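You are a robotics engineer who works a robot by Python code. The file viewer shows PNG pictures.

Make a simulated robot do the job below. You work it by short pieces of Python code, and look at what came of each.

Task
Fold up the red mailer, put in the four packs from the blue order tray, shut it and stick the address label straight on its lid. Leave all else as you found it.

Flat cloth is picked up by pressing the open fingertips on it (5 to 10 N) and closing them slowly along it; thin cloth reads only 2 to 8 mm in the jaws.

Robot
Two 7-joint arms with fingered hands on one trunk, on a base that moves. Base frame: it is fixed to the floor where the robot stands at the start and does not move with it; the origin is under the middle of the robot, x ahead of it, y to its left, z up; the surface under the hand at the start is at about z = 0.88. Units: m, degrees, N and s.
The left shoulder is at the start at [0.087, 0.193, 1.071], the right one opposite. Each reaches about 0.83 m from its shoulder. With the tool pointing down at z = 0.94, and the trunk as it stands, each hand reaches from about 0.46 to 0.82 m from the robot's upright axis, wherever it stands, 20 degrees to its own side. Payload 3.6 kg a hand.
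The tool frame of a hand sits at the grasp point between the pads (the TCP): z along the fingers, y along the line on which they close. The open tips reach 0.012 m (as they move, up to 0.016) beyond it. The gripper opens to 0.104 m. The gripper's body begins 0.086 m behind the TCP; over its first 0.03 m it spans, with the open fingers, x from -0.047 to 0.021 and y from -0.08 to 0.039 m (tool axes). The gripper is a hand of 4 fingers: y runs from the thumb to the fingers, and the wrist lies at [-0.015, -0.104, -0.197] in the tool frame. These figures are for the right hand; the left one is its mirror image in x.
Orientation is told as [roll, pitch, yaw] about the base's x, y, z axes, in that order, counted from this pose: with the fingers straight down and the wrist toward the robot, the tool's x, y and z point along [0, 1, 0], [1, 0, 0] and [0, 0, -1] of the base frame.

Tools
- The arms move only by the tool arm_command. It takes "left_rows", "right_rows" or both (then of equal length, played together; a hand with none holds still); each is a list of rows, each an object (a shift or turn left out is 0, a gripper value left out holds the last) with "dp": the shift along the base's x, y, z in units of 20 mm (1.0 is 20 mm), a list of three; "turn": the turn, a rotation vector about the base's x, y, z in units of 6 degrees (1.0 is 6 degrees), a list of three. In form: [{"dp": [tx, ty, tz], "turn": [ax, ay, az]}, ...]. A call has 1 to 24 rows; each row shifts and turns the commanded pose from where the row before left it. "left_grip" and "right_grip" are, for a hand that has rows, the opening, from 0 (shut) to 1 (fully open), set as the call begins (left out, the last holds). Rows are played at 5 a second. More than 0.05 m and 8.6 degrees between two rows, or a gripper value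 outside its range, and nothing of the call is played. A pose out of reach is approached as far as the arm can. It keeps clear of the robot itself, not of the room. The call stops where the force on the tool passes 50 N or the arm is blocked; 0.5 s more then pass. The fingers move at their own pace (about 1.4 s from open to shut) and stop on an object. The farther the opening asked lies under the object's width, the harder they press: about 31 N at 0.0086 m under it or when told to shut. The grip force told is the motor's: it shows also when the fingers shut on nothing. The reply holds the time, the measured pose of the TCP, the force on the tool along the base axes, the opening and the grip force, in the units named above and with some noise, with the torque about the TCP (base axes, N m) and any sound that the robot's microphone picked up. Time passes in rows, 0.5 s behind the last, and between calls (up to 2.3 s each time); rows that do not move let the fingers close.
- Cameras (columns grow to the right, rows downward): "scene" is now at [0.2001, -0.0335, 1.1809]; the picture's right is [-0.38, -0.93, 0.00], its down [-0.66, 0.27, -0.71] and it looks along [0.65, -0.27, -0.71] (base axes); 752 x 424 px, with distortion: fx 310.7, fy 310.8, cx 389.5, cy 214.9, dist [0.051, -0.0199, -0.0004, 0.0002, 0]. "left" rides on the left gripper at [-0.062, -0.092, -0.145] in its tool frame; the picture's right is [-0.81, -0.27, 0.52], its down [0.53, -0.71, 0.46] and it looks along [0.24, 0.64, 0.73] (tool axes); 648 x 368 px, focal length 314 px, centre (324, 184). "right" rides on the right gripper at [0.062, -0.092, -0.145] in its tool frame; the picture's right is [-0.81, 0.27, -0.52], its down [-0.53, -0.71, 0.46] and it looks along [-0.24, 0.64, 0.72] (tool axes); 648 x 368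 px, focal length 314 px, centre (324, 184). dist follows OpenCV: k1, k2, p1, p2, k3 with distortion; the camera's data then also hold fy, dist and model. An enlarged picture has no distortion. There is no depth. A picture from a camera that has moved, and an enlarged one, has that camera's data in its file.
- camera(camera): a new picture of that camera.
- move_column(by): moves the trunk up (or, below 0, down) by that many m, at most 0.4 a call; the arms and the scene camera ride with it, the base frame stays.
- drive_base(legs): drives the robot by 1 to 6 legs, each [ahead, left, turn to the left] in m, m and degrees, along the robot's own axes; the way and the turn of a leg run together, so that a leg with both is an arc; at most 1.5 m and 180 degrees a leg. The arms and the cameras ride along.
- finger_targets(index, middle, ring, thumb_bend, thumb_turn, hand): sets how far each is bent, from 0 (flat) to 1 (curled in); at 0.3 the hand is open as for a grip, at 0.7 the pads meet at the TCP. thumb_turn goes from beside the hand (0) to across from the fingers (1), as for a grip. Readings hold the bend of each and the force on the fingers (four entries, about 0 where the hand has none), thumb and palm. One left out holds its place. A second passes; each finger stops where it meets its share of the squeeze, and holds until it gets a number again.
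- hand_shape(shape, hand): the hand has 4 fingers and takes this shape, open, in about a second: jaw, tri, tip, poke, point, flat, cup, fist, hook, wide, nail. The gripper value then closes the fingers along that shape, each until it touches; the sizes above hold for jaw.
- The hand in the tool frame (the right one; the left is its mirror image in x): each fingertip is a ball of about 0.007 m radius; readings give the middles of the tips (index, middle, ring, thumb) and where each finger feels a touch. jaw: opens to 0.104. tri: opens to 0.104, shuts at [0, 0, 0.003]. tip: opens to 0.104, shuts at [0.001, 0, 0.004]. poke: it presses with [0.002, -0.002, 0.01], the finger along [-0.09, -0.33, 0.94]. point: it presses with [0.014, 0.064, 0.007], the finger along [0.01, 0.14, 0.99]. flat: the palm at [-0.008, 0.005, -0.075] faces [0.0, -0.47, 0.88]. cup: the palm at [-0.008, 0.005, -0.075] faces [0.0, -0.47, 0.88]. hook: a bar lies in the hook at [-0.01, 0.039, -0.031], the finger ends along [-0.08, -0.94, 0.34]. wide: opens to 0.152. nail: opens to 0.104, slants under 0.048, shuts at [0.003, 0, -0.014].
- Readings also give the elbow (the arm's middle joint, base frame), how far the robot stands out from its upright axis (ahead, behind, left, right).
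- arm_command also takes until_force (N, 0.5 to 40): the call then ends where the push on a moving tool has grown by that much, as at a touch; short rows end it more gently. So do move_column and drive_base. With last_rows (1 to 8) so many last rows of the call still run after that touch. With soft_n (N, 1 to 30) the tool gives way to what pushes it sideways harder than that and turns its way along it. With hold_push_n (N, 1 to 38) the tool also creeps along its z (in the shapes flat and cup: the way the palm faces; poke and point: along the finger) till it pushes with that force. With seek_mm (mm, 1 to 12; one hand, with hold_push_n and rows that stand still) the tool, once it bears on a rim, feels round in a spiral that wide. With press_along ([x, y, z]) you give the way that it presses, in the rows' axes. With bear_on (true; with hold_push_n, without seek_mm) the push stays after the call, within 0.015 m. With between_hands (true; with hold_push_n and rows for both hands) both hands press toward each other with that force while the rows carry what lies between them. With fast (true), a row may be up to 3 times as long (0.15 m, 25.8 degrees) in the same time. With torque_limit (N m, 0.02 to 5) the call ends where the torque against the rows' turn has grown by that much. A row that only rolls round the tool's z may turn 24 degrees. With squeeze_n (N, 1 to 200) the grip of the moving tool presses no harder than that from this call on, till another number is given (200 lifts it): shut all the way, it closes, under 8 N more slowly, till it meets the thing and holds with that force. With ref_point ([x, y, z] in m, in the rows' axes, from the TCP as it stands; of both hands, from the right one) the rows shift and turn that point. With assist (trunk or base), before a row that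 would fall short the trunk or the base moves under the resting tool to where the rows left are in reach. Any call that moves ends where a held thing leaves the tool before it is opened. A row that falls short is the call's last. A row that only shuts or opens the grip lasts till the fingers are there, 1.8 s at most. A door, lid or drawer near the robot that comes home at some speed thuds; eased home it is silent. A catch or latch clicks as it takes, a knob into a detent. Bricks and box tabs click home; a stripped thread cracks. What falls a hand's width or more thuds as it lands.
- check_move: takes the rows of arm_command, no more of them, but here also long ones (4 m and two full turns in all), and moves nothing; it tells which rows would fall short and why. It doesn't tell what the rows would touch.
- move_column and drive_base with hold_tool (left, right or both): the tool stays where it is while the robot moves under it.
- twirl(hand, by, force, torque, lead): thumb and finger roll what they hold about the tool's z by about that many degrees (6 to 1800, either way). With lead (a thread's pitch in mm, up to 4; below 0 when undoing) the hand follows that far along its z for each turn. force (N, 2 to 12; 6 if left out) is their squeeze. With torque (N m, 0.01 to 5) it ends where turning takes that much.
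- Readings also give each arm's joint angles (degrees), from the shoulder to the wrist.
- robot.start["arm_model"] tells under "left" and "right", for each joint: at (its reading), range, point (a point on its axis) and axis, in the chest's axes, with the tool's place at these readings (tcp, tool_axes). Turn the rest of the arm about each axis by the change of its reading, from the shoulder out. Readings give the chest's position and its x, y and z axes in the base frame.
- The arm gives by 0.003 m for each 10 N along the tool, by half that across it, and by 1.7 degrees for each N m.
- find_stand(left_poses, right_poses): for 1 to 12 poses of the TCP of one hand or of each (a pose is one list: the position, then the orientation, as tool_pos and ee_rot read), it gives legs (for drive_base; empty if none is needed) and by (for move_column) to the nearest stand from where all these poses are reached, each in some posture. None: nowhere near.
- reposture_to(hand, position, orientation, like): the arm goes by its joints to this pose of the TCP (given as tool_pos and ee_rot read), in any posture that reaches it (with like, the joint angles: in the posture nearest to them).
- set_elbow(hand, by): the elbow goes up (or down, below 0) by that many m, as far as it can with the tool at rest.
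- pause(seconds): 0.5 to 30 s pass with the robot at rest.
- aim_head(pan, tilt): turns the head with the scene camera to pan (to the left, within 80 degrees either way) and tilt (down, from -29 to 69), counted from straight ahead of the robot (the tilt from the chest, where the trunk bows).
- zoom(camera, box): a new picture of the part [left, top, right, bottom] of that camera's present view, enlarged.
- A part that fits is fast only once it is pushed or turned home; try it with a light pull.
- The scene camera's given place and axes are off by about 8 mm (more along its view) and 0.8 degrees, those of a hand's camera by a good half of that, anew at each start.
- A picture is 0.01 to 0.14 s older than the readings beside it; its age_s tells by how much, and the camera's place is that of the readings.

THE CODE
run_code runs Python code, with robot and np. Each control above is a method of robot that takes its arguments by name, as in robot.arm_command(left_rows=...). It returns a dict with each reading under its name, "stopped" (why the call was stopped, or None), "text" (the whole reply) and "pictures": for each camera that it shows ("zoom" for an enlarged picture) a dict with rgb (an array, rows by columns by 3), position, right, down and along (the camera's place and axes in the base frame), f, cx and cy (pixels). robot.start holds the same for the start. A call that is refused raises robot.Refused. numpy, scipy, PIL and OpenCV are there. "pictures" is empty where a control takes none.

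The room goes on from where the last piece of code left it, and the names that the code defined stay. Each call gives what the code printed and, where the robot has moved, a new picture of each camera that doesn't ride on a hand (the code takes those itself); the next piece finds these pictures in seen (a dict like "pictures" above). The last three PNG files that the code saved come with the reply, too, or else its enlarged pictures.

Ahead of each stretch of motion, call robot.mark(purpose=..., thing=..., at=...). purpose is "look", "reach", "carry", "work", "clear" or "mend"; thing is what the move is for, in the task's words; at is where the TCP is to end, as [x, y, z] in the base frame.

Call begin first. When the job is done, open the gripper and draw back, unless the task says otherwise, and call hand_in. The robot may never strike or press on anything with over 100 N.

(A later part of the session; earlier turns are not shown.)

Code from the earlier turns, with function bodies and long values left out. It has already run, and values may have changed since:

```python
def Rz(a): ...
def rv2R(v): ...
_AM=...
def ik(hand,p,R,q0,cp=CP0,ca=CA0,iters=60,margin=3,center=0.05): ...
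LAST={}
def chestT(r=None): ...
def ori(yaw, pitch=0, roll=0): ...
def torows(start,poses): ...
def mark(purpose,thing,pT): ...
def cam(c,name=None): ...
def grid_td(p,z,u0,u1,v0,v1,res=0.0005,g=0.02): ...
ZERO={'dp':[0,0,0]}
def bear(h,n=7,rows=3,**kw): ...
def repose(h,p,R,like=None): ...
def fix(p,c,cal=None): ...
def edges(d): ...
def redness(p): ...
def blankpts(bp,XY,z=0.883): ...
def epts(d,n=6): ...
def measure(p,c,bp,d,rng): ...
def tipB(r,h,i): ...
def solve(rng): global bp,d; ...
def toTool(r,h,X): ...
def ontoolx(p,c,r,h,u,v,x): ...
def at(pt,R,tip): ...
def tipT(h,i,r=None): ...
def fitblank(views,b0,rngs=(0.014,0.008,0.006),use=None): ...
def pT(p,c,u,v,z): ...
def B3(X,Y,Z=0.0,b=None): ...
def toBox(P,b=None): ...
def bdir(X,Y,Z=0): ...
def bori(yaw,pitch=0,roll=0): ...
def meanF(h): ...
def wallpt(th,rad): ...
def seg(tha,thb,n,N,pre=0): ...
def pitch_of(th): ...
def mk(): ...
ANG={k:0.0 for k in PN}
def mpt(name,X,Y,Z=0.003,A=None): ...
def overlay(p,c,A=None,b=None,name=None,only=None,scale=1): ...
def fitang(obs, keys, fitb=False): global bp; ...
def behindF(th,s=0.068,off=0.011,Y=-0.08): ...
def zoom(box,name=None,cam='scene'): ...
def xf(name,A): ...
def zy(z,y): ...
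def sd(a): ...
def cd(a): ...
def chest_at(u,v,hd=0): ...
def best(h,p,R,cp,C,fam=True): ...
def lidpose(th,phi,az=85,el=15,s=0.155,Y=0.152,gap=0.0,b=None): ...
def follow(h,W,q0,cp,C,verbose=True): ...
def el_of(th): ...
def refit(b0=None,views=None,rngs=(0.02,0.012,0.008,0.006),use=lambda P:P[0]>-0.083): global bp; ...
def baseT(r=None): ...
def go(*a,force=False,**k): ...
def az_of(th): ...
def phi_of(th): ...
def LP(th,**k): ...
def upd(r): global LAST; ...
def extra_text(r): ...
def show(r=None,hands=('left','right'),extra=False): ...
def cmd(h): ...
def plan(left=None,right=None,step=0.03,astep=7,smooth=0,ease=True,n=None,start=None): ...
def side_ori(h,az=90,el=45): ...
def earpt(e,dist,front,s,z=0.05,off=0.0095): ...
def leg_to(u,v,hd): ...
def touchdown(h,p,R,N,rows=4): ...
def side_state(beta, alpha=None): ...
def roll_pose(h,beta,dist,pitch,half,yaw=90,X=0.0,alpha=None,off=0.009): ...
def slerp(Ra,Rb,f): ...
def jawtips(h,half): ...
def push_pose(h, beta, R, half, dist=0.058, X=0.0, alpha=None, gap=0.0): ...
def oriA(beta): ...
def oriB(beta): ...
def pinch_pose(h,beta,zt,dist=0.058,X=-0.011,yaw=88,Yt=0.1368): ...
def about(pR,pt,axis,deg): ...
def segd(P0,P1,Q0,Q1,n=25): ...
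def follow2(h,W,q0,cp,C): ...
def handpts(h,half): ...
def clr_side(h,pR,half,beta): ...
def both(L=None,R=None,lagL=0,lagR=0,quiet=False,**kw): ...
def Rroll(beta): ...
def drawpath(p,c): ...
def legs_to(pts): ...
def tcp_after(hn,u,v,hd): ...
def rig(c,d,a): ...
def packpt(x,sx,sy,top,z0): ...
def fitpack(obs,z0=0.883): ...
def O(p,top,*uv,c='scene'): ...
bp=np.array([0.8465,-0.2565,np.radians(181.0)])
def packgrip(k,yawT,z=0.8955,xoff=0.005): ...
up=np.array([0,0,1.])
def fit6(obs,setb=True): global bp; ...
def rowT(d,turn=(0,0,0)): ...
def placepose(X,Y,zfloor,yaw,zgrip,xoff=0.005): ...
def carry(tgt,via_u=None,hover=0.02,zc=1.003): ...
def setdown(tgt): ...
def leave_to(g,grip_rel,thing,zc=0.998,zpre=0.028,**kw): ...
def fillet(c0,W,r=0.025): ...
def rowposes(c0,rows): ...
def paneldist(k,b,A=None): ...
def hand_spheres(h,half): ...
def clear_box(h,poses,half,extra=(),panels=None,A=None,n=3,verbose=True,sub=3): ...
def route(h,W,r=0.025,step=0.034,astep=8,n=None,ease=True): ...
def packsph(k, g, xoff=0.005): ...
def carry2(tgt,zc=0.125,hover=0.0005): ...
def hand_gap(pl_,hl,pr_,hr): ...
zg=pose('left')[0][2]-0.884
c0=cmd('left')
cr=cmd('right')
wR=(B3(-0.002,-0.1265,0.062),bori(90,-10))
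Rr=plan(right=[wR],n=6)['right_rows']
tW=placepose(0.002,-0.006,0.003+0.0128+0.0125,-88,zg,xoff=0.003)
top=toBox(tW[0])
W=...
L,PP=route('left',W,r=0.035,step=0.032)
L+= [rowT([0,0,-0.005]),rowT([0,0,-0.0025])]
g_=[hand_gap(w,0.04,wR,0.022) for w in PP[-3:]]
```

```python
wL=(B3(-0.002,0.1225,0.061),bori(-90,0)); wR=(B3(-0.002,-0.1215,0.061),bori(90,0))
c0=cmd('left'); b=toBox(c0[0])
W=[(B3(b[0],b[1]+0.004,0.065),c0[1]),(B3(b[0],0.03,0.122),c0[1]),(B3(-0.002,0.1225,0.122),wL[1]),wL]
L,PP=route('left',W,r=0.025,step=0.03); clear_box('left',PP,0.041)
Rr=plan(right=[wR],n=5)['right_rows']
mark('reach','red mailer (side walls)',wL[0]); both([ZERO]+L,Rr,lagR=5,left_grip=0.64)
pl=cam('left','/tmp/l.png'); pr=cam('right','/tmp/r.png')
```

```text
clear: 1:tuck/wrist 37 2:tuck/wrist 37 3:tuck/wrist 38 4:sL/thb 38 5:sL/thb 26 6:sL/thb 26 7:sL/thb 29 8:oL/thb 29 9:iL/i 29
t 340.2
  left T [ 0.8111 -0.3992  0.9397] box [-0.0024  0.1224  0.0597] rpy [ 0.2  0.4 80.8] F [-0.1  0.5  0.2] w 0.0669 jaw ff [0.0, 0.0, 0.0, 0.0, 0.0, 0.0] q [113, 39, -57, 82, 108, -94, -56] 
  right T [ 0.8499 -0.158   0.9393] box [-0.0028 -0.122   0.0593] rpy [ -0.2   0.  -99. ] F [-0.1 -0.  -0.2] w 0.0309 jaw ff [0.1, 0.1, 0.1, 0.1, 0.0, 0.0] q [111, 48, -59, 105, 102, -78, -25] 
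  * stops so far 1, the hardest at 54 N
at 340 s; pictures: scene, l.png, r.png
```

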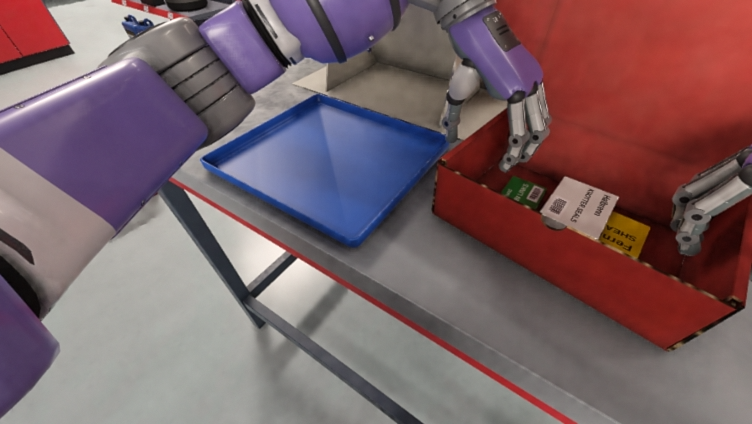

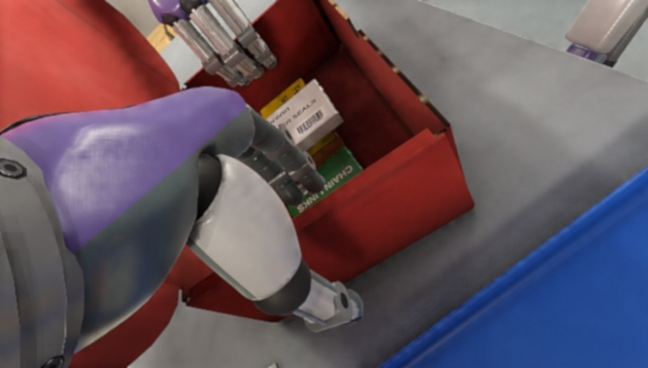

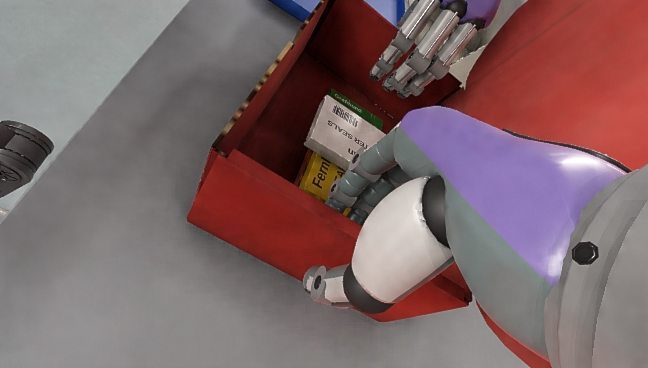

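```python
both([ZERO]*2,[ZERO]*2,left_grip=0.0,right_grip=0.0,squeeze_n=200)
cl,cr=cmd('left'),cmd('right'); mid=(cl[0]+cr[0])/2
steps=[([0.003,0,0.025],0.5),([0.02,0.004,0.075],4),([0.04,0.012,0.11],9)]
mark('carry','red mailer',rig(cr,*steps[-1])[0])
WL=[rig(cl,*s_) for s_ in steps]; WR=[rig(cr,*s_) for s_ in steps]
go(left=WL,right=WR,step=0.02)
r=upd(robot.aim_head(pan=0,tilt=48)); pr=cam('right','/tmp/r.png')
```

```text
t 343.1
  left T [ 0.8112 -0.399   0.9395] box [-0.0024  0.1221  0.0595] rpy [ 0.2  0.4 80.9] F [-0.   0.4 -0.1] w 0.0016 jaw ff [17.6, 7.6, 5.0, 0.0, 29.1, 0.1] q [113, 39, -57, 82, 108, -94, -56] 
     touch(box) [[-0.009, 0.12, 0.055], [0.008, 0.119, 0.056], [0.026, 0.12, 0.058], [-0.002, 0.129, 0.056]]
  right T [ 0.8498 -0.1578  0.939 ] box [-0.0027 -0.1222  0.059 ] rpy [ -0.3   0.  -98.9] F [-0.4 -0.5  0.1] w 0.0047 jaw ff [16.5, 9.6, 3.8, 0.0, 29.5, 0.1] q [111, 48, -59, 105, 102, -78, -25] 
     touch(box) [[-0.01, -0.119, 0.057], [0.007, -0.118, 0.055], [0.024, -0.118, 0.06], [-0.003, -0.127, 0.058]]
  * stops so far 1, the hardest at 54 N
t 345.2
  left T [ 0.8684 -0.3898  1.0497] box [-0.0575  0.104   0.1697] rpy [ 0.2  0.  89.6] F [ 0.7  2.1 -1.2] w 0.0007 jaw ff [18.1, 7.9, 4.8, 0.1, 28.4, 0.1] q [121, 43, -52, 94, 114, -96, -32] 
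     touch(box) [[-0.063, 0.1, 0.164], [-0.048, 0.102, 0.166], [-0.029, 0.105, 0.169], [-0.058, 0.111, 0.167]]
  right T [ 0.8696 -0.1443  1.0494] box [-0.0201 -0.1386  0.1694] rpy [ -0.   -0.2 -89.6] F [-0.  -2.4 -2.6] w 0.0029 jaw ff [14.6, 10.9, 5.0, 0.1, 27.9, 0.0] q [123, 45, -54, 97, 114, -93, -29] 
     touch(box) [[-0.026, -0.136, 0.166], [-0.009, -0.132, 0.165], [0.006, -0.129, 0.169], [-0.02, -0.143, 0.167]]
  * stops so far 1, the hardest at 54 N
at 347 s; pictures: scene, r.png
```

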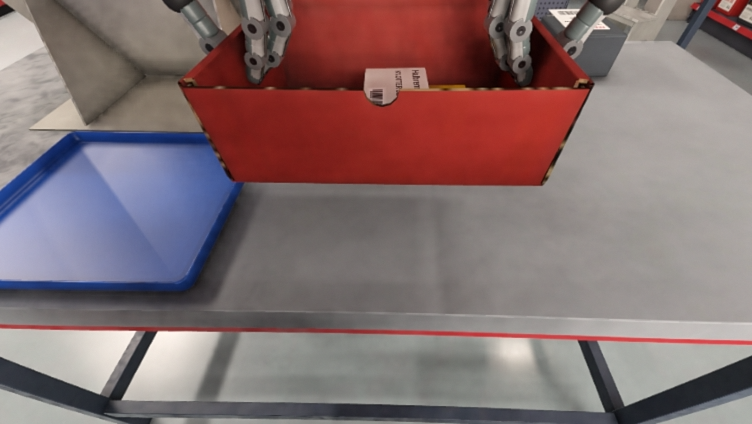

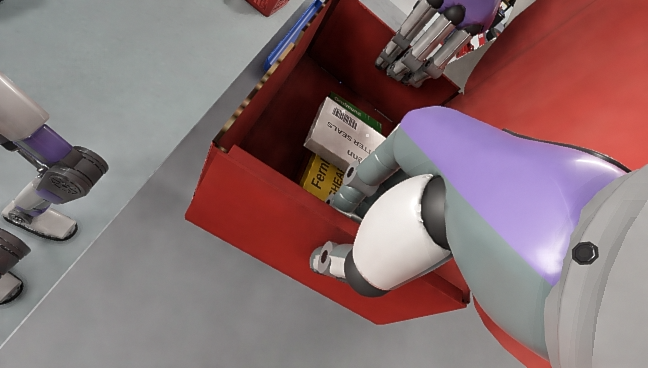

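```python
mark('carry','red mailer (back to the label dispenser)',tcp_after('right',-0.07,-0.1,-8))
lg=legs_to([(1.40,-0.62,250),(1.39,-1.08,250),(0.92,-1.46,178),(0.36,-1.45,165)]); print(np.round(lg,2))
r=upd(robot.drive_base(legs=lg)); print(baseT(),r['stands out'],r.get('cut short'),r['time_s']); show()
```

```text
[[ 1.80e-01  3.50e-01  6.91e+01]
 [ 4.40e-01  1.50e-01  0.00e+00]
 [ 6.40e-01  6.00e-02 -7.20e+01]
 [ 5.60e-01  7.00e-02 -1.30e+01]]
(array([ 0.35519215, -1.44468778]), 165.2) [0.551, 0.284, 0.467, 0.474] leg 1, 3 359.0
t 359.0
  left T [-0.1413 -1.4473  1.0484] box [0.7733 1.3072 0.1684] rpy [ 0.1  0.1 73.8] F [-0.4  3.1 -2.1] w 0.0002 jaw ff [19.7, 6.8, 5.2, 0.1, 28.5, 0.0] q [121, 43, -52, 94, 114, -96, -32] 
     touch(box) [[0.767, 1.305, 0.164], [0.785, 1.302, 0.165], [0.801, 1.302, 0.168], [0.774, 1.314, 0.165]]
  right T [-0.0741 -1.2138  1.0488] box [0.7436 1.066  0.1688] rpy [ 1.000e-01 -2.000e-01 -1.055e+02] F [-0.9 -3.4 -2.2] w 0.0037 jaw ff [13.2, 14.4, 5.2, 0.0, 29.1, 0.0] q [123, 45, -54, 97, 114, -93, -29] 
     touch(box) [[0.743, 1.07, 0.166], [0.759, 1.068, 0.165], [0.772, 1.068, 0.169], [0.745, 1.06, 0.167]]
  * stops so far 1, the hardest at 54 N
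  * cut short leg 1, 3
at 359 s; pictures: scene
```

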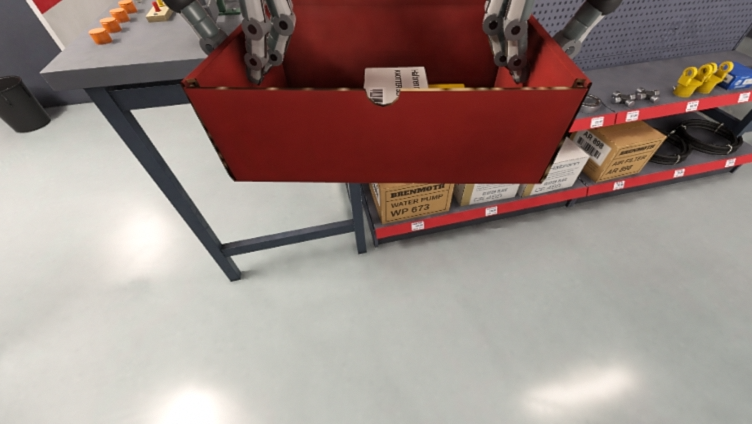

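```python
lg=legs_to([(-0.03,-1.04,88),(-0.07,-0.55,72),(-0.085,-0.09,-8)]); print(np.round(lg,2))
r=upd(robot.drive_base(legs=lg)); print(baseT(),r['stands out'],r.get('cut short'),r['time_s']); show()
pl=cam('left','/tmp/l.png'); pr=cam('right','/tmp/r.png')
```

```text
[[ 6.00e-01  7.00e-02 -7.72e+01]
 [ 4.80e-01  1.20e-01 -1.60e+01]
 [ 2.50e-01  4.30e-01 -8.00e+01]]
(array([-0.05592537, -0.09983132]), -10.500000000000004) [0.552, 0.284, 0.467, 0.474] leg 1, 3 369.4
t 369.4
  left T [ 0.4443 -0.0657  1.0486] box [ 0.4123 -0.1493  0.1686] rpy [   0.2    0.  -102.2] F [-0.7 -0.9 -2.1] w 0.0002 jaw ff [20.4, 6.9, 3.9, 0.0, 30.3, 0.0] q [121, 43, -52, 94, 114, -96, -32] 
     touch(box) [[0.419, -0.148, 0.164], [0.402, -0.147, 0.165], [0.385, -0.146, 0.168], [0.412, -0.156, 0.166]]
  right T [ 0.3944 -0.3032  1.0488] box [0.4242 0.093  0.1688] rpy [ 0.1 -0.2 78.7] F [ 0.3  0.4 -3.3] w 0.0037 jaw ff [12.1, 14.7, 2.6, 0.0, 28.6, 0.1] q [123, 45, -54, 97, 114, -93, -29] 
     touch(box) [[0.429, 0.089, 0.166], [0.412, 0.089, 0.167], [0.396, 0.09, 0.17], [0.424, 0.099, 0.166]]
  * stops so far 1, the hardest at 54 N
  * cut short leg 1, 3
at 369 s; pictures: scene, l.png, r.png
```

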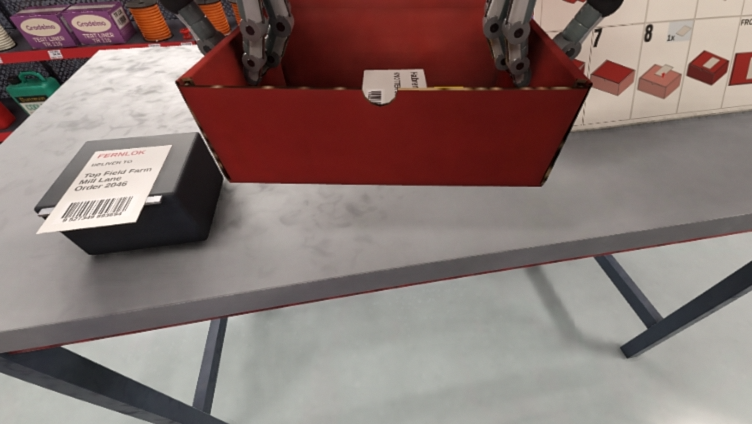

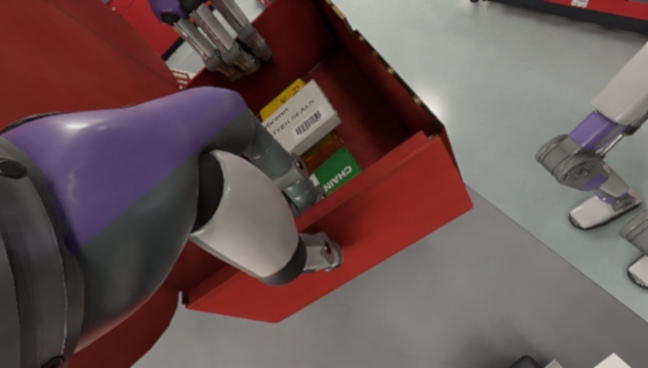

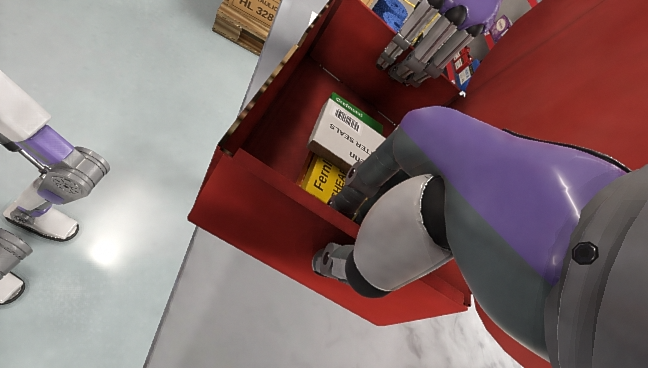

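```python
HX,HZ=0.083,0.083     # lid hinge in the box frame
def lidR(th): return rv2R(np.array([0,-1,0])*np.radians(90-th))   # rotates the upright lid to th degrees above horizontal (box frame)
def tuckpose(e,pitch,dist=0.060,Y=-0.02,th=92):
    H=np.array([HX,Y,HZ]); P=H+lidR(th)@np.array([-dist*sd(e),0,0.159+dist*cd(e)])
    return at(B3(*P),bori(0,pitch),[0,0,0.0035])
def flappose(h,e,a,el,th=92,d=0.054,s_=0.112):
    s=1 if h=='left' else -1; Q=lidR(th)
    P=np.array([HX,0,HZ])+Q@np.array([-d*sd(e),s*(0.1145+d*cd(e)),s_])
    Rb=Q@zy([sd(a)*cd(el),-s*cd(a)*cd(el),-sd(el)],[cd(a),s*sd(a),0])
    return at(B3(*P),Rz(np.degrees(bp[2]))@Rb,[0,0,0.0035])
def frontpose(th,be,dist,w=0.078,Y=0.0):
    # thumb on the tuck flap's outer face, fingers on the lid's outer face
    t=np.array([-cd(th),sd(th)]); n=np.array([sd(th),cd(th)]); cr=np.array([HX,HZ])+0.159*t
    t2=np.array([-cd(th-be),sd(th-be)]); n2=np.array([sd(th-be),cd(th-be)])
    T=cr+dist*t2+0.0085*n2; o=np.array([HX,HZ])+0.0085*n; k=(T-o)@t; hh=(T-o)@n; s_=k-np.sqrt(w*w-hh*hh); F=o+s_*t
    m=(T+F)/2; pit=-np.degrees(np.arctan2(F[1]-T[1],F[0]-T[0]))
    return at(B3(m[0],Y,m[1]),bori(0,pit),[0,0,0.0035]),s_,pit
bp=np.array([0.44,-0.17,np.radians(-8)])
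def brief(h,W,q0,cp,C,tag):
    q=np.array(q0,float); worst=99; err=0; Q=[]
    for p,R in W:
        q,ep,er,pts=ik(h,np.array(p),R,q,cp,C.T,iters=25,center=0.02); rg=_AM[h][5]; worst=min(worst,np.minimum(q-rg[:,0],rg[:,1]-q).min()); err=max(err,ep*1000+er); Q.append((q.copy(),pts))
    print('  %-10s m%3.0f err%4.1f'%(tag,worst,err),np.round(Q[0][0]).astype(int),np.round(q).astype(int),'el',toBox(pts[3]).round(2),'wr',toBox(pts[5]).round(2)); return q
def interpW(a,b,n=6): return [(a[0]+(b[0]-a[0])*f,slerp(a[1],b[1],f)) for f in np.linspace(0,1,n+1)[1:]]
for D,dz in ((0.56,0),(0.64,0),(0.64,0.1),(0.70,0.05)):
    bb=B3(-D,0); cp,C=chest_at(bb[0],bb[1],-8); cp=cp+[0,0,dz]; print('D',D,'dz',dz,bb.round(3))
    qL,qR=LAST['left_joint angles'],LAST['right_joint angles']
    wL=(B3(0,0.1225,0.06),bori(-90)); wR=(B3(0,-0.1225,0.06),bori(90))
    qL=brief('left',[wL]*2,qL,cp,C,'wall L'); qR=brief('right',[wR]*2,qR,cp,C,'wall R')
    t0=tuckpose(0,-20); qR=brief('right',interpW(wR,(t0[0]+[0,0,0.04],t0[1]))+[t0],qR,cp,C,'to tuck')
    TW=[tuckpose(e,max(-85,-25-e)) for e in range(0,101,10)]; qR=brief('right',TW,qR,cp,C,'tuck')
    for h,w0,q in (('right',TW[-1],qR),('left',wL,qL)):
        f0=flappose(h,0,15,30); q=brief(h,interpW(w0,f0,10),q,cp,C,'to flap '+h[0])
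        FW=[flappose(h,e,min(68,15+1.3*e),30) for e in range(0,97,12)]; q=brief(h,FW,q,cp,C,'fold')
        LW=[flappose(h,96,68,30,th=t) for t in range(92,47,-11)]; q=brief(h,LW,q,cp,C,'lower')
        f1=frontpose(48,63,0.055)[0]; q=brief(h,interpW(LW[-1],f1,10),q,cp,C,'to front')
        q=brief(h,[frontpose(t,b_,0.055)[0] for t,b_ in ((48,63),(40,85),(30,107),(26,107))],q,cp,C,'front')
```

```text
D 0.56 dz 0 [-0.115 -0.092  0.88 ]
  wall L     m 27 err 0.0 [113  38 -58  81 105 -88 -47] [113  39 -59  81 106 -88 -47] el [-0.22  0.37  0.16] wr [0.01 0.23 0.26]
  wall R     m 28 err 0.0 [114  39 -60  81 106 -87 -48] [114  39 -61  81 107 -87 -48] el [-0.22 -0.37  0.16] wr [ 0.01 -0.23  0.26]
  to tuck    m 21 err 0.0 [118  40 -60  86 102 -80 -30] [144  17 -68  78  54 -91  54] el [-0.19 -0.26  0.3 ] wr [-0.08 -0.04  0.45]
  tuck       m 20 err 0.0 [143  19 -68  84  49 -90  58] [ 96  27 -70 124 -48 -80  74] el [-0.21 -0.31  0.06] wr [-0.18 -0.04  0.15]
  to flap r  m 15 err 0.0 [ 94  29 -63 127 -38 -78  75] [ 95  46 -26  96  72 -67  69] el [-0.26 -0.41  0.1 ] wr [-0.06 -0.32  0.29]
  fold       m  3 err 0.0 [ 96  46 -27  96  73 -67  69] [ 127   37  -73  123   35 -112  154] el [-0.21 -0.36  0.21] wr [-0.17 -0.08  0.29]
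  lower      m  3 err 8.1 [ 127   37  -73  123   35 -112  154] [ 71  36 -67 134 -58 -95 153] el [-0.3  -0.35 -0.02] wr [-0.24 -0.08  0.06]
  to front   m  3 err23.9 [ 67  35 -57 140 -48 -88 138] [ 143   21  -73   97   78 -103   73] el [-0.19 -0.28  0.29] wr [-0.13 -0.02  0.4 ]
  front      m 14 err 0.0 [ 145   21  -76   97   80 -100   74] [ 139   26  -92  130   39 -101  100] el [-0.19 -0.3   0.26] wr [-0.23 -0.02  0.24]
  to flap l  m 30 err 0.0 [113  40 -57  79 108 -85 -40] [108  56 -48  96  82 -54  73] el [-0.28  0.44  0.15] wr [-0.06  0.32  0.29]
  fold       m  3 err 0.0 [107  56 -48  96  82 -54  73] [ 127   37  -73  123   35 -112  154] el [-0.21  0.36  0.21] wr [-0.17  0.08  0.29]
  lower      m  3 err 8.1 [ 127   37  -73  123   35 -112  154] [ 71  36 -67 134 -58 -95 153] el [-0.3   0.35 -0.02] wr [-0.24  0.08  0.06]
  to front   m  3 err23.9 [ 67  35 -57 140 -48 -88 138] [ 143   21  -73   97   78 -103   73] el [-0.19  0.28  0.29] wr [-0.13  0.01  0.4 ]
  front      m 14 err 0.0 [ 145   21  -76   97   80 -100   74] [ 139   26  -92  130   39 -101  100] el [-0.19  0.3   0.26] wr [-0.23  0.01  0.24]
D 0.64 dz 0 [-0.194 -0.081  0.88 ]
  wall L     m 22 err 0.0 [120  23 -60  47 102 -93 -64] [120  24 -61  47 102 -93 -64] el [-0.26  0.29  0.18] wr [0.01 0.23 0.26]
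  wall R     m 23 err 0.0 [120  24 -62  47 103 -92 -65] [121  24 -62  47 103 -92 -65] el [-0.26 -0.29  0.18] wr [ 0.01 -0.23  0.26]
  to tuck    m 20 err 0.0 [123  27 -61  56 100 -84 -46] [144   6 -67  50  51 -79  41] el [-0.26 -0.2   0.31] wr [-0.08 -0.04  0.45]
  tuck       m 29 err 0.0 [141  10 -67  59  46 -78  45] [ 99  24 -67 106 -48 -68  83] el [-0.28 -0.3   0.07] wr [-0.18 -0.04  0.15]
  to flap r  m 33 err 0.0 [ 98  26 -62 109 -38 -67  83] [108  38 -37  72  76 -61  57] el [-0.3  -0.37  0.14] wr [-0.06 -0.32  0.29]
  fold       m  8 err 0.0 [108  38 -37  72  76 -61  57] [ 107   23  -48  105   10 -107  126] el [-0.26 -0.29  0.12] wr [-0.17 -0.08  0.29]
  lower      m  8 err 0.0 [ 106   22  -46  105    9 -107  125] [ 61  22 -43 119 -58 -70 148] el [-0.4  -0.29 -0.06] wr [-0.24 -0.08  0.06]
  to front   m 12 err 0.0 [ 61  22 -39 125 -45 -68 130] [ 135   13  -66   77   65 -103   56] el [-0.25 -0.24  0.26] wr [-0.13 -0.02  0.4 ]
  front      m 15 err 0.0 [ 138   14  -70   77   68 -100   58] [129  26 -84 115  31 -92  85] el [-0.26 -0.3   0.21] wr [-0.23 -0.02  0.24]
  to flap l  m 24 err 0.0 [120  24 -58  43 104 -91 -58] [112  42 -47  72  83 -56  58] el [-0.31  0.38  0.16] wr [-0.06  0.32  0.29]
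  fold       m  9 err 0.0 [112  41 -46  72  82 -56  58] [ 110   25  -52  105   15 -106  130] el [-0.27  0.3   0.14] wr [-0.17  0.08  0.29]
  lower      m  8 err 0.0 [ 109   25  -51  105   14 -107  129] [ 64  25 -47 119 -57 -73 150] el [-0.39  0.3  -0.05] wr [-0.24  0.08  0.06]
  to front   m 13 err 0.0 [ 63  24 -42 125 -45 -70 133] [ 136   13  -66   77   65 -102   57] el [-0.25  0.24  0.26] wr [-0.13  0.01  0.4 ]
  front      m 15 err 0.0 [ 138   14  -70   77   69 -100   58] [129  26 -84 115  31 -92  85] el [-0.26  0.3   0.22] wr [-0.23  0.01  0.24]
D 0.64 dz 0.1 [-0.194 -0.081  0.88 ]
  wall L     m 30 err 0.0 [110  24 -60  49  99 -85 -69] [110  24 -60  49  99 -85 -69] el [-0.26  0.3   0.23] wr [0.01 0.23 0.26]
  wall R     m 31 err 0.0 [110  25 -62  49 101 -84 -70] [110  25 -62  49 101 -84 -70] el [-0.26 -0.3   0.23] wr [ 0.01 -0.23  0.26]
  to tuck    m 34 err 0.0 [111  29 -61  61  97 -75 -49] [131  13 -68  69  43 -78  51] el [-0.25 -0.24  0.34] wr [-0.08 -0.04  0.45]
  tuck       m 38 err 0.0 [129  16 -69  75  37 -77  55] [ 88  24 -70 100 -63 -67  95] el [-0.31 -0.29  0.12] wr [-0.18 -0.04  0.15]
  to flap r  m 35 err 0.0 [ 86  26 -65 104 -54 -64  94] [101  44 -49  75  84 -45  54] el [-0.33 -0.39  0.21] wr [-0.06 -0.32  0.29]
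  fold       m 15 err 0.0 [100  44 -49  75  83 -45  54] [  86   18  -40  109   -7 -100  120] el [-0.3  -0.27  0.12] wr [-0.17 -0.08  0.29]
  lower      m  9 err 0.0 [ 84  16 -37 109  -9 -99 118] [ 46  14 -35 107 -79 -55 163] el [-0.47 -0.25 -0.01] wr [-0.24 -0.08  0.06]
  to front   m 12 err 0.0 [ 44  14 -31 115 -64 -49 142] [ 118   14  -60   88   51 -103   58] el [-0.24 -0.25  0.27] wr [-0.13 -0.02  0.4 ]
  front      m 15 err 0.0 [ 121   16  -65   88   55 -100   61] [110  26 -84 115  13 -91  84] el [-0.27 -0.3   0.22] wr [-0.23 -0.02  0.24]
  to flap l  m 31 err 0.0 [110  25 -58  46 102 -84 -63] [ 98  42 -44  75  81 -47  54] el [-0.32  0.39  0.2 ] wr [-0.06  0.32  0.29]
  fold       m 16 err 0.0 [ 98  42 -44  75  80 -48  54] [ 84  16 -37 109  -9 -99 118] el [-0.31  0.26  0.11] wr [-0.17  0.08  0.29]
  lower      m  9 err 0.0 [ 83  14 -35 109 -11 -99 115] [ 45  13 -34 107 -80 -53 163] el [-0.47  0.25 -0.01] wr [-0.24  0.08  0.06]
  to front   m 12 err 0.0 [ 44  13 -30 115 -64 -48 141] [ 118   14  -60   88   50 -103   58] el [-0.24  0.25  0.27] wr [-0.13  0.01  0.4 ]
  front      m 15 err 0.0 [ 121   16  -65   88   55 -100   61] [110  26 -84 115  13 -91  84] el [-0.27  0.3   0.22] wr [-0.23  0.01  0.24]
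D 0.7 dz 0.05 [-0.253 -0.073  0.88 ]
  wall L     m  6 err22.0 [121  13 -61  23  98 -89 -80] [124   7 -60   8  97 -91 -88] el [-0.3   0.2   0.25] wr [-0.01  0.23  0.26]
  wall R     m  6 err22.3 [121  13 -62  22 100 -89 -81] [124   7 -62   8  99 -91 -88] el [-0.3  -0.2   0.25] wr [-0.01 -0.23  0.26]
  to tuck    m  3 err16.7 [127   7 -59  11  97 -83 -73] [146 -13 -76   5  64 -58  21] el [-0.34 -0.1   0.35] wr [-0.07 -0.03  0.46]
  tuck       m  3 err130.0 [145 -13 -77   5  62 -54  23] [ 110  -20 -144    5  -17  -70  151] el [-0.34 -0.07  0.14] wr [-0.08  0.03  0.08]
  to flap r  m  3 err241.2 [ 111  -20 -144    5  -10  -64  153] [ 137  -20 -144    5  113  -53   90] el [-0.33 -0.07  0.28] wr [-0.06  0.03  0.34]
  fold       m  3 err241.2 [ 137  -20 -144    5  113  -53   90] [ 136  -20 -144    5   96  -70  127] el [-0.33 -0.07  0.28] wr [-0.06  0.03  0.33]
  lower      m  3 err195.8 [ 136  -20 -144    5   96  -70  127] [110 -20 -42   5 -62 -65 169] el [-0.33 -0.07  0.19] wr [-0.07  0.03  0.12]
  to front   m  3 err215.5 [109 -20 -63   5 -45 -62 169] [140 -20  17   5 -23 -86  18] el [-0.34 -0.09  0.35] wr [-0.07  0.    0.42]
  front      m  3 err139.0 [140 -20  17   5 -22 -86  18] [132 -20 -90   5  67 -60  32] el [-0.33 -0.06  0.28] wr [-0.06  0.04  0.32]
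  to flap l  m  3 err28.2 [120  15 -57  23 100 -87 -72] [128  15 -40   5  92 -59  11] el [-0.31  0.25  0.28] wr [-0.03  0.33  0.29]
  fold       m  3 err113.7 [128  15 -39   5  91 -59  11] [135 -15 -81   5  41 -69 118] el [-0.32  0.09  0.3 ] wr [-0.05  0.02  0.35]
  lower      m  3 err196.0 [135 -15 -80   5  40 -69 118] [110 -20 -42   5 -62 -65 169] el [-0.33  0.07  0.19] wr [-0.07 -0.03  0.12]
  to front   m  3 err215.7 [109 -20 -64   5 -45 -62 169] [140 -20  14   5 -19 -86  18] el [-0.34  0.09  0.35] wr [-0.07 -0.01  0.42]
  front      m  3 err139.1 [140 -20  13   5 -18 -86  18] [132 -20 -90   5  66 -60  32] el [-0.33  0.06  0.28] wr [-0.06 -0.04  0.32]
at 369 s; pictures: none, as the robot has not moved
```

```python
def flappose(h,e,a,el,th=92,d=0.053,s_=0.112,piv=0.0):
    s=1 if h=='left' else -1; Q=lidR(th); Q2=lidR(92-(92-th)*(1-piv))
    P=np.array([HX,0,HZ])+Q@np.array([-d*sd(e),s*(0.1145+d*cd(e)),s_])
    Rb=Q2@zy([sd(a)*cd(el),-s*cd(a)*cd(el),-sd(el)],[cd(a),s*sd(a),0])
    return at(B3(*P),Rz(np.degrees(bp[2]))@Rb,[0,0,0.0035])
for D,dz in ((0.60,0.08),(0.63,0),(0.63,0.08),(0.63,0.15)):
    bb=B3(-D,0); cp,C=chest_at(bb[0],bb[1],-8); cp=cp+[0,0,dz]; print('D',D,'dz',dz,bb.round(3))
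    qL=LAST['left_joint angles']; wL=(B3(0,0.1225,0.06),bori(-90)); h='left'
    q=brief('left',[wL]*2,qL,cp,C,'wall L')
    f0=flappose(h,0,15,28); q=brief(h,interpW(wL,f0,10),q,cp,C,'to flap '+h[0])
    FW=[flappose(h,e,min(56,15+1.4*e),28) for e in range(0,97,12)]; q=brief(h,FW,q,cp,C,'fold')
    LW=[flappose(h,96,56,28,th=t,piv=0.4) for t in range(92,47,-11)]; q=brief(h,LW,q,cp,C,'lower')
    f1=frontpose(48,63,0.055,Y=0.0)[0]; q=brief(h,interpW(LW[-1],f1,10),q,cp,C,'to front')
    FR=[frontpose(t,b_,0.055)[0] for t,b_ in ((48,63),(40,85),(30,107),(26,107))]; q=brief(h,FR,q,cp,C,'front')
    lp=(np.array([0.39,0.087,0.951]),ori(0,-85)); q=brief(h,interpW(FR[-1],lp,10),q,cp,C,'label pick')
    lq=(B3(-0.045,0,0.125),bori(0,-66)); q=brief(h,interpW(lp,lq,10),q,cp,C,'label put')
zL=zoom([20,120,230,260],'/tmp/a.png')
```

```text
D 0.6 dz 0.08 [-0.154 -0.086  0.88 ]
  wall L     m 31 err 0.0 [107  33 -60  68 100 -84 -59] [107  33 -60  68 101 -84 -59] el [-0.25  0.34  0.2 ] wr [0.01 0.23 0.26]
  to flap l  m 33 err 0.0 [107  34 -58  66 104 -82 -52] [ 96  50 -45  88  81 -45  64] el [-0.31  0.42  0.19] wr [-0.06  0.32  0.28]
  fold       m 20 err 0.0 [ 96  50 -45  88  80 -45  63] [ 85  30 -39 121   8 -95 121] el [-0.28  0.33  0.11] wr [-0.17  0.13  0.29]
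  lower      m 11 err 0.0 [ 84  28 -38 121   7 -95 119] [ 45  26 -33 130 -41 -60 130] el [-0.44  0.31 -0.01] wr [-0.26  0.13  0.12]
  to front   m  8 err 0.0 [ 49  26 -32 134 -28 -64 116] [ 127   19  -69   96   63 -102   69] el [-0.21  0.27  0.29] wr [-0.13  0.01  0.4 ]
  front      m 16 err 0.0 [130  21 -74  96  66 -99  70] [121  26 -92 124  21 -96  95] el [-0.22  0.3   0.25] wr [-0.23  0.01  0.24]
  label pick m  8 err 0.0 [118  30 -94 129  11 -98  95] [ 61  61 -76 117 -85 -86 120] el [-0.43  0.45  0.12] wr [-0.29  0.23 -0.02]
  label put  m 18 err 0.0 [ 59  58 -73 119 -83 -83 115] [ 60  18 -59 122 -59 -69  66] el [-0.37  0.27  0.  ] wr [-0.27  0.01  0.11]
D 0.63 dz 0 [-0.184 -0.082  0.88 ]
  wall L     m 23 err 0.0 [119  26 -60  53 102 -92 -61] [119  26 -60  53 103 -92 -62] el [-0.25  0.31  0.18] wr [0.01 0.23 0.26]
  to flap l  m 25 err 0.0 [119  27 -58  49 105 -90 -55] [110  44 -46  76  83 -54  60] el [-0.31  0.39  0.15] wr [-0.06  0.32  0.28]
  fold       m 20 err 0.0 [110  44 -46  76  83 -54  60] [106  33 -48 111  22 -95 126] el [-0.28  0.34  0.12] wr [-0.17  0.13  0.29]
  lower      m 13 err 0.0 [106  32 -47 111  22 -95 125] [ 68  34 -42 131 -26 -75 132] el [-0.37  0.35 -0.02] wr [-0.26  0.13  0.12]
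  to front   m 12 err 0.0 [ 71  33 -39 132 -14 -78 119] [ 139   15  -72   80   71 -100   60] el [-0.25  0.25  0.28] wr [-0.13  0.01  0.4 ]
  front      m 17 err 0.0 [141  16 -74  80  73 -98  61] [131  26 -87 117  33 -92  88] el [-0.25  0.3   0.23] wr [-0.23  0.01  0.24]
  label pick m  7 err 0.0 [129  30 -88 123  24 -94  90] [ 75  66 -79 125 -72 -83 113] el [-0.44  0.47  0.08] wr [-0.29  0.23 -0.02]
  label put  m 13 err 0.0 [ 74  62 -75 127 -70 -80 108] [ 76  17 -58 123 -43 -76  60] el [-0.33  0.26 -0.03] wr [-0.27  0.01  0.11]
D 0.63 dz 0.08 [-0.184 -0.082  0.88 ]
  wall L     m 29 err 0.0 [110  27 -60  55 100 -86 -65] [110  27 -61  55 100 -86 -65] el [-0.26  0.31  0.21] wr [0.01 0.23 0.26]
  to flap l  m 31 err 0.0 [110  28 -58  52 103 -84 -59] [ 99  45 -44  79  82 -47  57] el [-0.32  0.4   0.19] wr [-0.06  0.32  0.28]
  fold       m 25 err 0.0 [ 98  44 -44  79  81 -47  57] [ 87  27 -39 114   8 -90 119] el [-0.3   0.32  0.11] wr [-0.17  0.13  0.29]
  lower      m 17 err 0.0 [ 86  26 -37 114   7 -91 117] [ 48  23 -31 125 -39 -56 129] el [-0.45  0.3  -0.01] wr [-0.26  0.13  0.12]
  to front   m 14 err 0.0 [ 52  25 -31 128 -26 -61 115] [ 125   17  -67   89   59 -100   63] el [-0.24  0.26  0.29] wr [-0.13  0.01  0.4 ]
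  front      m 17 err 0.0 [128  18 -71  89  63 -98  64] [118  26 -88 118  19 -92  89] el [-0.25  0.3   0.24] wr [-0.23  0.01  0.24]
  label pick m 14 err 0.0 [115  30 -90 123   9 -93  90] [ 63  58 -74 112 -83 -83 121] el [-0.45  0.44  0.11] wr [-0.29  0.23 -0.02]
  label put  m 23 err 0.0 [ 62  56 -71 115 -81 -80 116] [ 65  18 -59 117 -56 -67  70] el [-0.38  0.27  0.02] wr [-0.27  0.01  0.11]
D 0.63 dz 0.15 [-0.184 -0.082  0.88 ]
  wall L     m 34 err 0.0 [104  26 -61  52  98 -81 -71] [104  26 -61  52  98 -81 -71] el [-0.26  0.3   0.25] wr [0.01 0.23 0.26]
  to flap l  m 35 err 0.0 [104  26 -57  48 101 -80 -65] [ 89  43 -41  78  81 -42  51] el [-0.33  0.39  0.22] wr [-0.06  0.32  0.28]
  fold       m 30 err 0.0 [ 89  43 -41  78  80 -42  51] [ 71  20 -30 113  -4 -82 111] el [-0.35  0.29  0.12] wr [-0.17  0.13  0.29]
  lower      m 23 err 0.0 [ 70  19 -29 113  -5 -82 109] [ 36  11 -21 116 -49 -37 128] el [-0.51  0.24  0.03] wr [-0.26  0.13  0.12]
  to front   m 13 err 0.0 [ 40  16 -24 120 -34 -45 114] [ 111   16  -61   93   46 -102   61] el [-0.24  0.25  0.28] wr [-0.13  0.01  0.4 ]
  front      m 16 err 0.0 [115  18 -66  93  50 -99  63] [102  26 -84 115   5 -90  85] el [-0.27  0.3   0.23] wr [-0.23  0.01  0.24]
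  label pick m 21 err 0.0 [ 98  30 -85 119  -5 -89  86] [ 54  50 -69  98 -91 -82 129] el [-0.46  0.42  0.14] wr [-0.29  0.23 -0.02]
  label put  m 34 err 0.0 [ 54  48 -67 101 -90 -79 125] [ 57  17 -58 108 -68 -61  81] el [-0.41  0.26  0.06] wr [-0.27  0.01  0.11]
at 369 s; pictures: a.png
```

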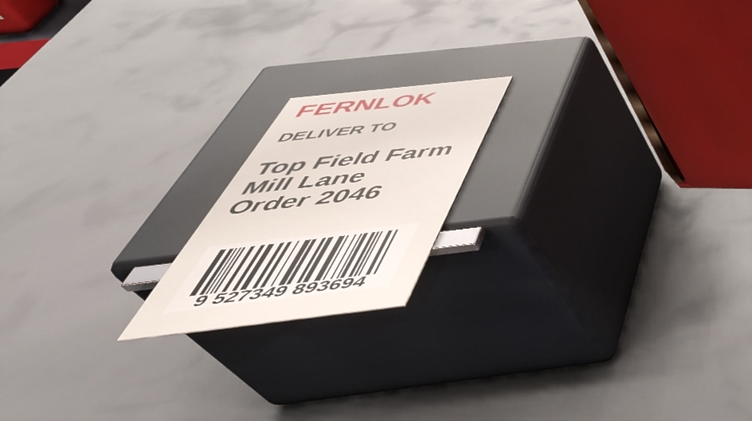

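```python
ps=cam('scene'); print([pT(ps,'scene',*uv,0.88).round(3)[:2].tolist() for uv in ((100,316),(400,268),(700,220))],[pT(ps,'scene',*uv,0.88).round(3)[:2].tolist() for uv in ((600,127),(205,237),(222,183))])
bp=np.array([0.445,-0.17,np.radians(-8)]); bb=B3(-0.62,0)
mark('carry','red mailer (set it down by the label dispenser)',B3(-0.002,-0.122,0.06))
r=upd(robot.drive_base(legs=legs_to([(bb[0],bb[1],-8)]),hold_tool='both')); print(baseT(),r.get('cut short')); show()
r=upd(robot.move_column(by=0.12,hold_tool='both')); show(); print(r['trunk travel left (down, up)'],chestT())
```

```text
[[0.328, 0.107], [0.329, -0.181], [0.334, -0.542]] [[0.533, -0.548], [0.41, 0.031], [0.502, 0.029]]
(array([-0.16358153, -0.08295735]), -7.900000000000002) None
t 372.2
  left T [ 0.4456 -0.0633  1.0498] box [-0.0143  0.1057  0.1698] rpy [ 3.000e-01 -1.000e-01 -1.019e+02] F [-0.2 -0.2 -2.4] w 0.0002 jaw ff [19.7, 6.4, 3.9, 0.0, 29.4, 0.0] q [129, 22, -56, 52, 104, -102, -56] 
     touch(box) [[-0.021, 0.104, 0.165], [-0.004, 0.103, 0.167], [0.013, 0.102, 0.169], [-0.014, 0.113, 0.166]]
  right T [ 0.3954 -0.2998  1.0492] box [-0.0311 -0.1355  0.1692] rpy [ 0.1 -0.3 78.9] F [-1.5 -0.2 -2.7] w 0.0034 jaw ff [12.2, 14.8, 2.3, 0.0, 28.6, 0.0] q [127, 32, -56, 64, 107, -99, -47] 
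     touch(box) [[-0.036, -0.132, 0.166], [-0.018, -0.133, 0.166], [-0.003, -0.133, 0.169], [-0.03, -0.142, 0.167]]
  * stops so far 1, the hardest at 54 N
t 374.8
  left T [ 0.4455 -0.0641  1.0488] box [-0.0142  0.1049  0.1688] rpy [ 3.000e-01 -1.000e-01 -1.019e+02] F [-0.6  0.4 -1.8] w 0.0001 jaw ff [19.5, 6.5, 3.8, 0.1, 29.6, 0.0] q [110, 24, -60, 54, 102, -92, -63] 
     touch(box) [[-0.02, 0.103, 0.165], [-0.004, 0.102, 0.166], [0.012, 0.101, 0.168], [-0.014, 0.113, 0.166]]
  right T [ 0.3957 -0.3     1.0477] box [-0.0307 -0.1356  0.1677] rpy [ 0.1 -0.3 78.9] F [-0.2  0.  -3.2] w 0.0034 jaw ff [12.1, 14.6, 2.2, 0.0, 28.9, 0.0] q [108, 34, -60, 67, 104, -88, -54] 
     touch(box) [[-0.036, -0.131, 0.165], [-0.018, -0.132, 0.165], [-0.002, -0.133, 0.169], [-0.03, -0.142, 0.165]]
  * stops so far 1, the hardest at 54 N
[-0.421, 0.115] (array([-0.1168134 , -0.08957717,  1.1967    ]), array([[ 0.88602516,  0.13355039,  0.4439422 ],
       [-0.11948058,  0.99102488, -0.05990095],
       [-0.448     ,  0.        ,  0.894     ]]))
at 375 s; pictures: scene
```

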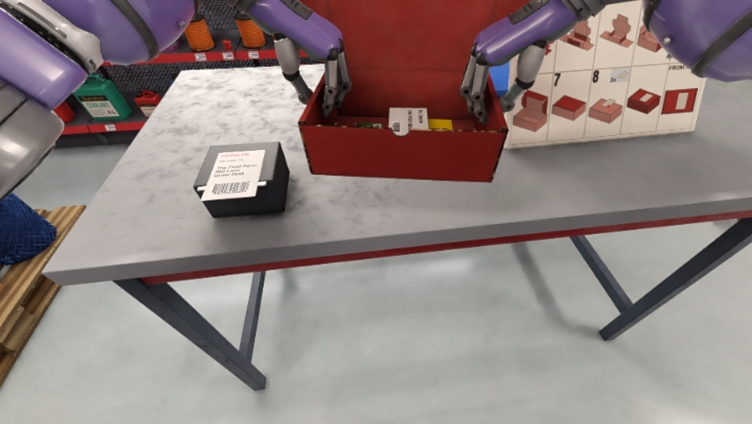

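```python
cl,cr=cmd('left'),cmd('right'); mid=(cl[0]+cr[0])/2
tg=B3(-0.002,0,0.0592); d=tg-mid; yaw_now=np.degrees(np.arctan2(-(cl[0]-cr[0])[0],(cl[0]-cr[0])[1])); da=-8-yaw_now; print(d,da)
steps=[(d*[0.7,0.7,0.4],da*0.7),(d*[1,1,0.85],da),(d+[0,0,-0.0015],da)]
go(left=[rig(cl,*s_) for s_ in steps],right=[rig(cr,*s_) for s_ in steps],step=0.02)
r=upd(robot.aim_head(pan=0,tilt=36))
zb=zoom([250,40,560,300]); pl=cam('left','/tmp/l.png'); pr=cam('right','/tmp/r.png'); overlay(zb,'scene',name='/tmp/o1.png')
```

```text
[ 0.0223962   0.01234631 -0.10905   ] 3.93160666041995
t 376.5
  left T [ 0.4597 -0.0509  0.9413] box [-0.002   0.12    0.0613] rpy [  0.4  -0.1 -98.1] F [3.1 0.8 1.4] w 0.0001 jaw ff [18.7, 6.8, 4.6, 0.0, 31.0, 0.0] q [99, 24, -59, 51, 98, -84, -70] 
     touch(box) [[-0.008, 0.118, 0.057], [0.009, 0.118, 0.059], [0.026, 0.117, 0.062], [-0.002, 0.128, 0.058]]
  right T [ 0.4248 -0.2893  0.9385] box [-0.0034 -0.121   0.0585] rpy [ 0.  -0.4 82.9] F [-0.8 -2.   1.5] w 0.0035 jaw ff [11.3, 14.7, 2.4, 0.0, 30.6, 0.0] q [100, 26, -63, 51, 101, -82, -71] 
     touch(box) [[-0.008, -0.117, 0.055], [0.008, -0.117, 0.055], [0.025, -0.116, 0.059], [-0.001, -0.126, 0.057]]
  * stops so far 1, the hardest at 54 N
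at 378 s; pictures: scene, l.png, r.png, o1.png
```

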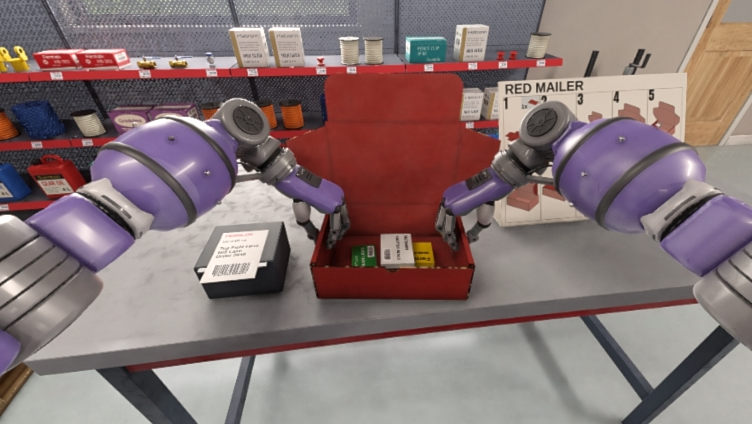

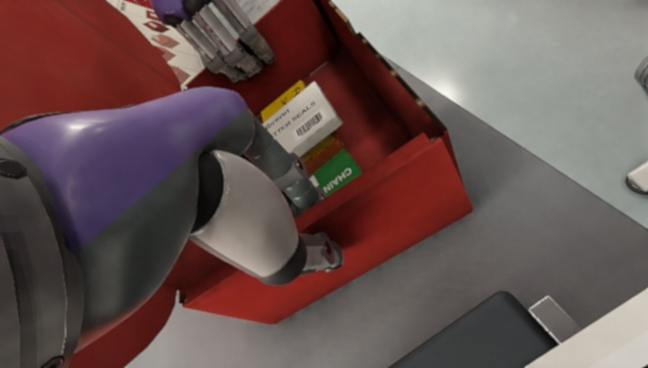

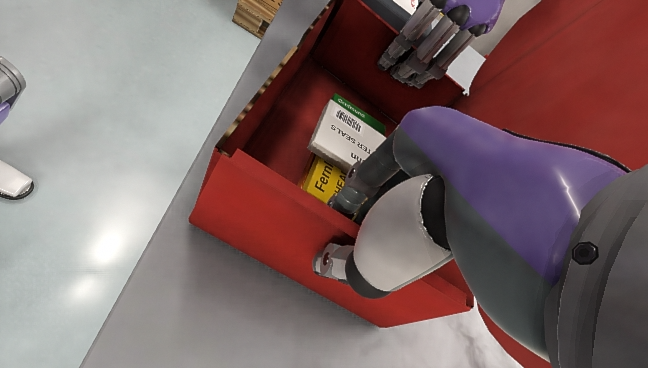

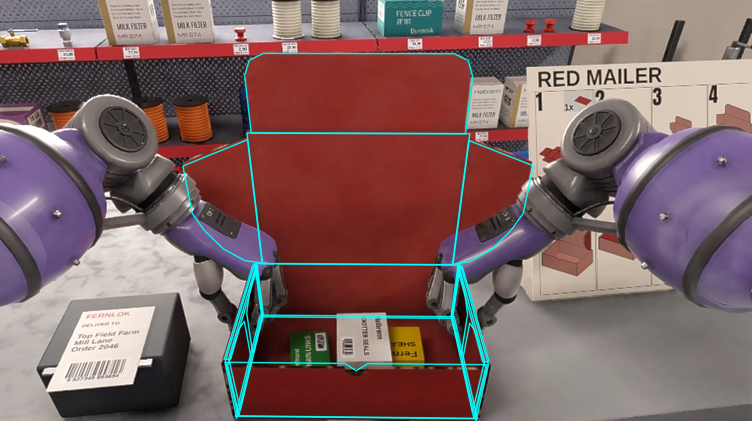

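```python
z1=zoom([270,60,520,200],'/tmp/a.png'); z2=zoom([290,190,500,310],'/tmp/b.png'); zr=zoom([380,0,648,368],'/tmp/c.png',cam='right')
```

```text
at 378 s; pictures: a.png, b.png, c.png
```

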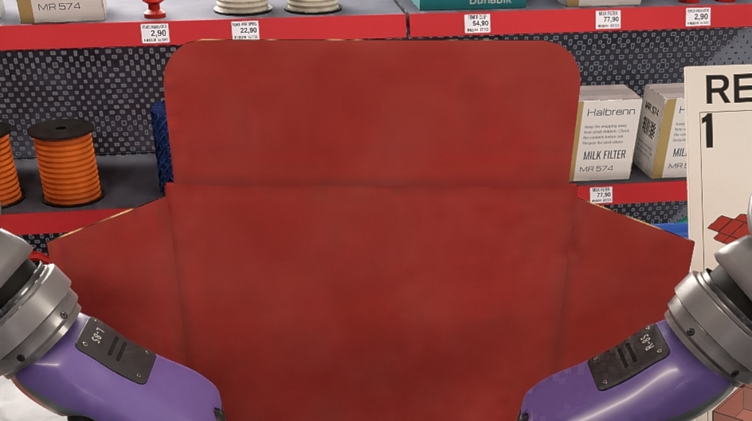

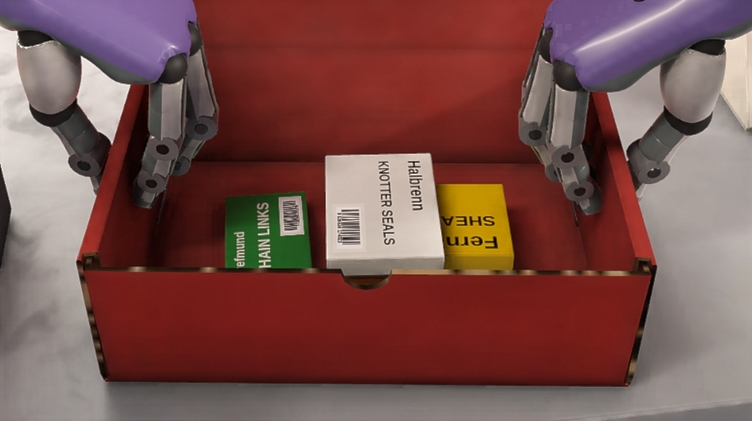

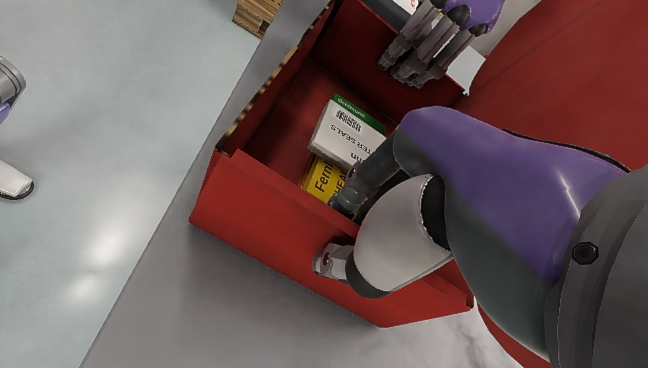

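```python
ANG.update(F=89,B=88,lid=0,dL=0,dR=0,tuck=0)
fitang([(z2,'scene','floor',-.083,.126,0,104,381),(z2,'scene','floor',-.083,-.126,0,628,387),(pr,'right','floor',-.0815,-.127,0,189,220),(pr,'right','floor',.0815,-.127,0,384,327),
        (pl,'left','floor',-.0815,.127,0,472,210),(pl,'left','floor',.0815,.127,0,276,322),
        (z1,'scene','lid',.322,.1145,.003,167,183),(z1,'scene','lid',.322,-.1145,.003,578,184),(z1,'scene','dL',.288,.186,.003,48,241),(z1,'scene','dR',.288,-.186,.003,693,240),
        (z2,'scene','F',-.163,.123,0,84,270),(z2,'scene','F',-.163,-.123,0,651,277)],['lid','F'],fitb=True)
overlay(z1,'scene',name='/tmp/o1.png'); overlay(pr,'right',name='/tmp/o2.png',scale=2); overlay(pl,'left',name='/tmp/o3.png',scale=2)
```

```text
blank [ 0.4456 -0.1693] -7.89
{'lid': np.float64(-2.9), 'F': np.float64(85.3)} res [ 0.1  0.2 -0.5 -0.2  0.2  4.7 -5.8  1.5  1.1  1.8  0.2  2.4 -0.3  0.1
 -1.4  0.2  0.7  0.3 -0.8  1.4 -0.6  0.3 -0.4 -0.4]
at 378 s; pictures: o1.png, o2.png, o3.png
```

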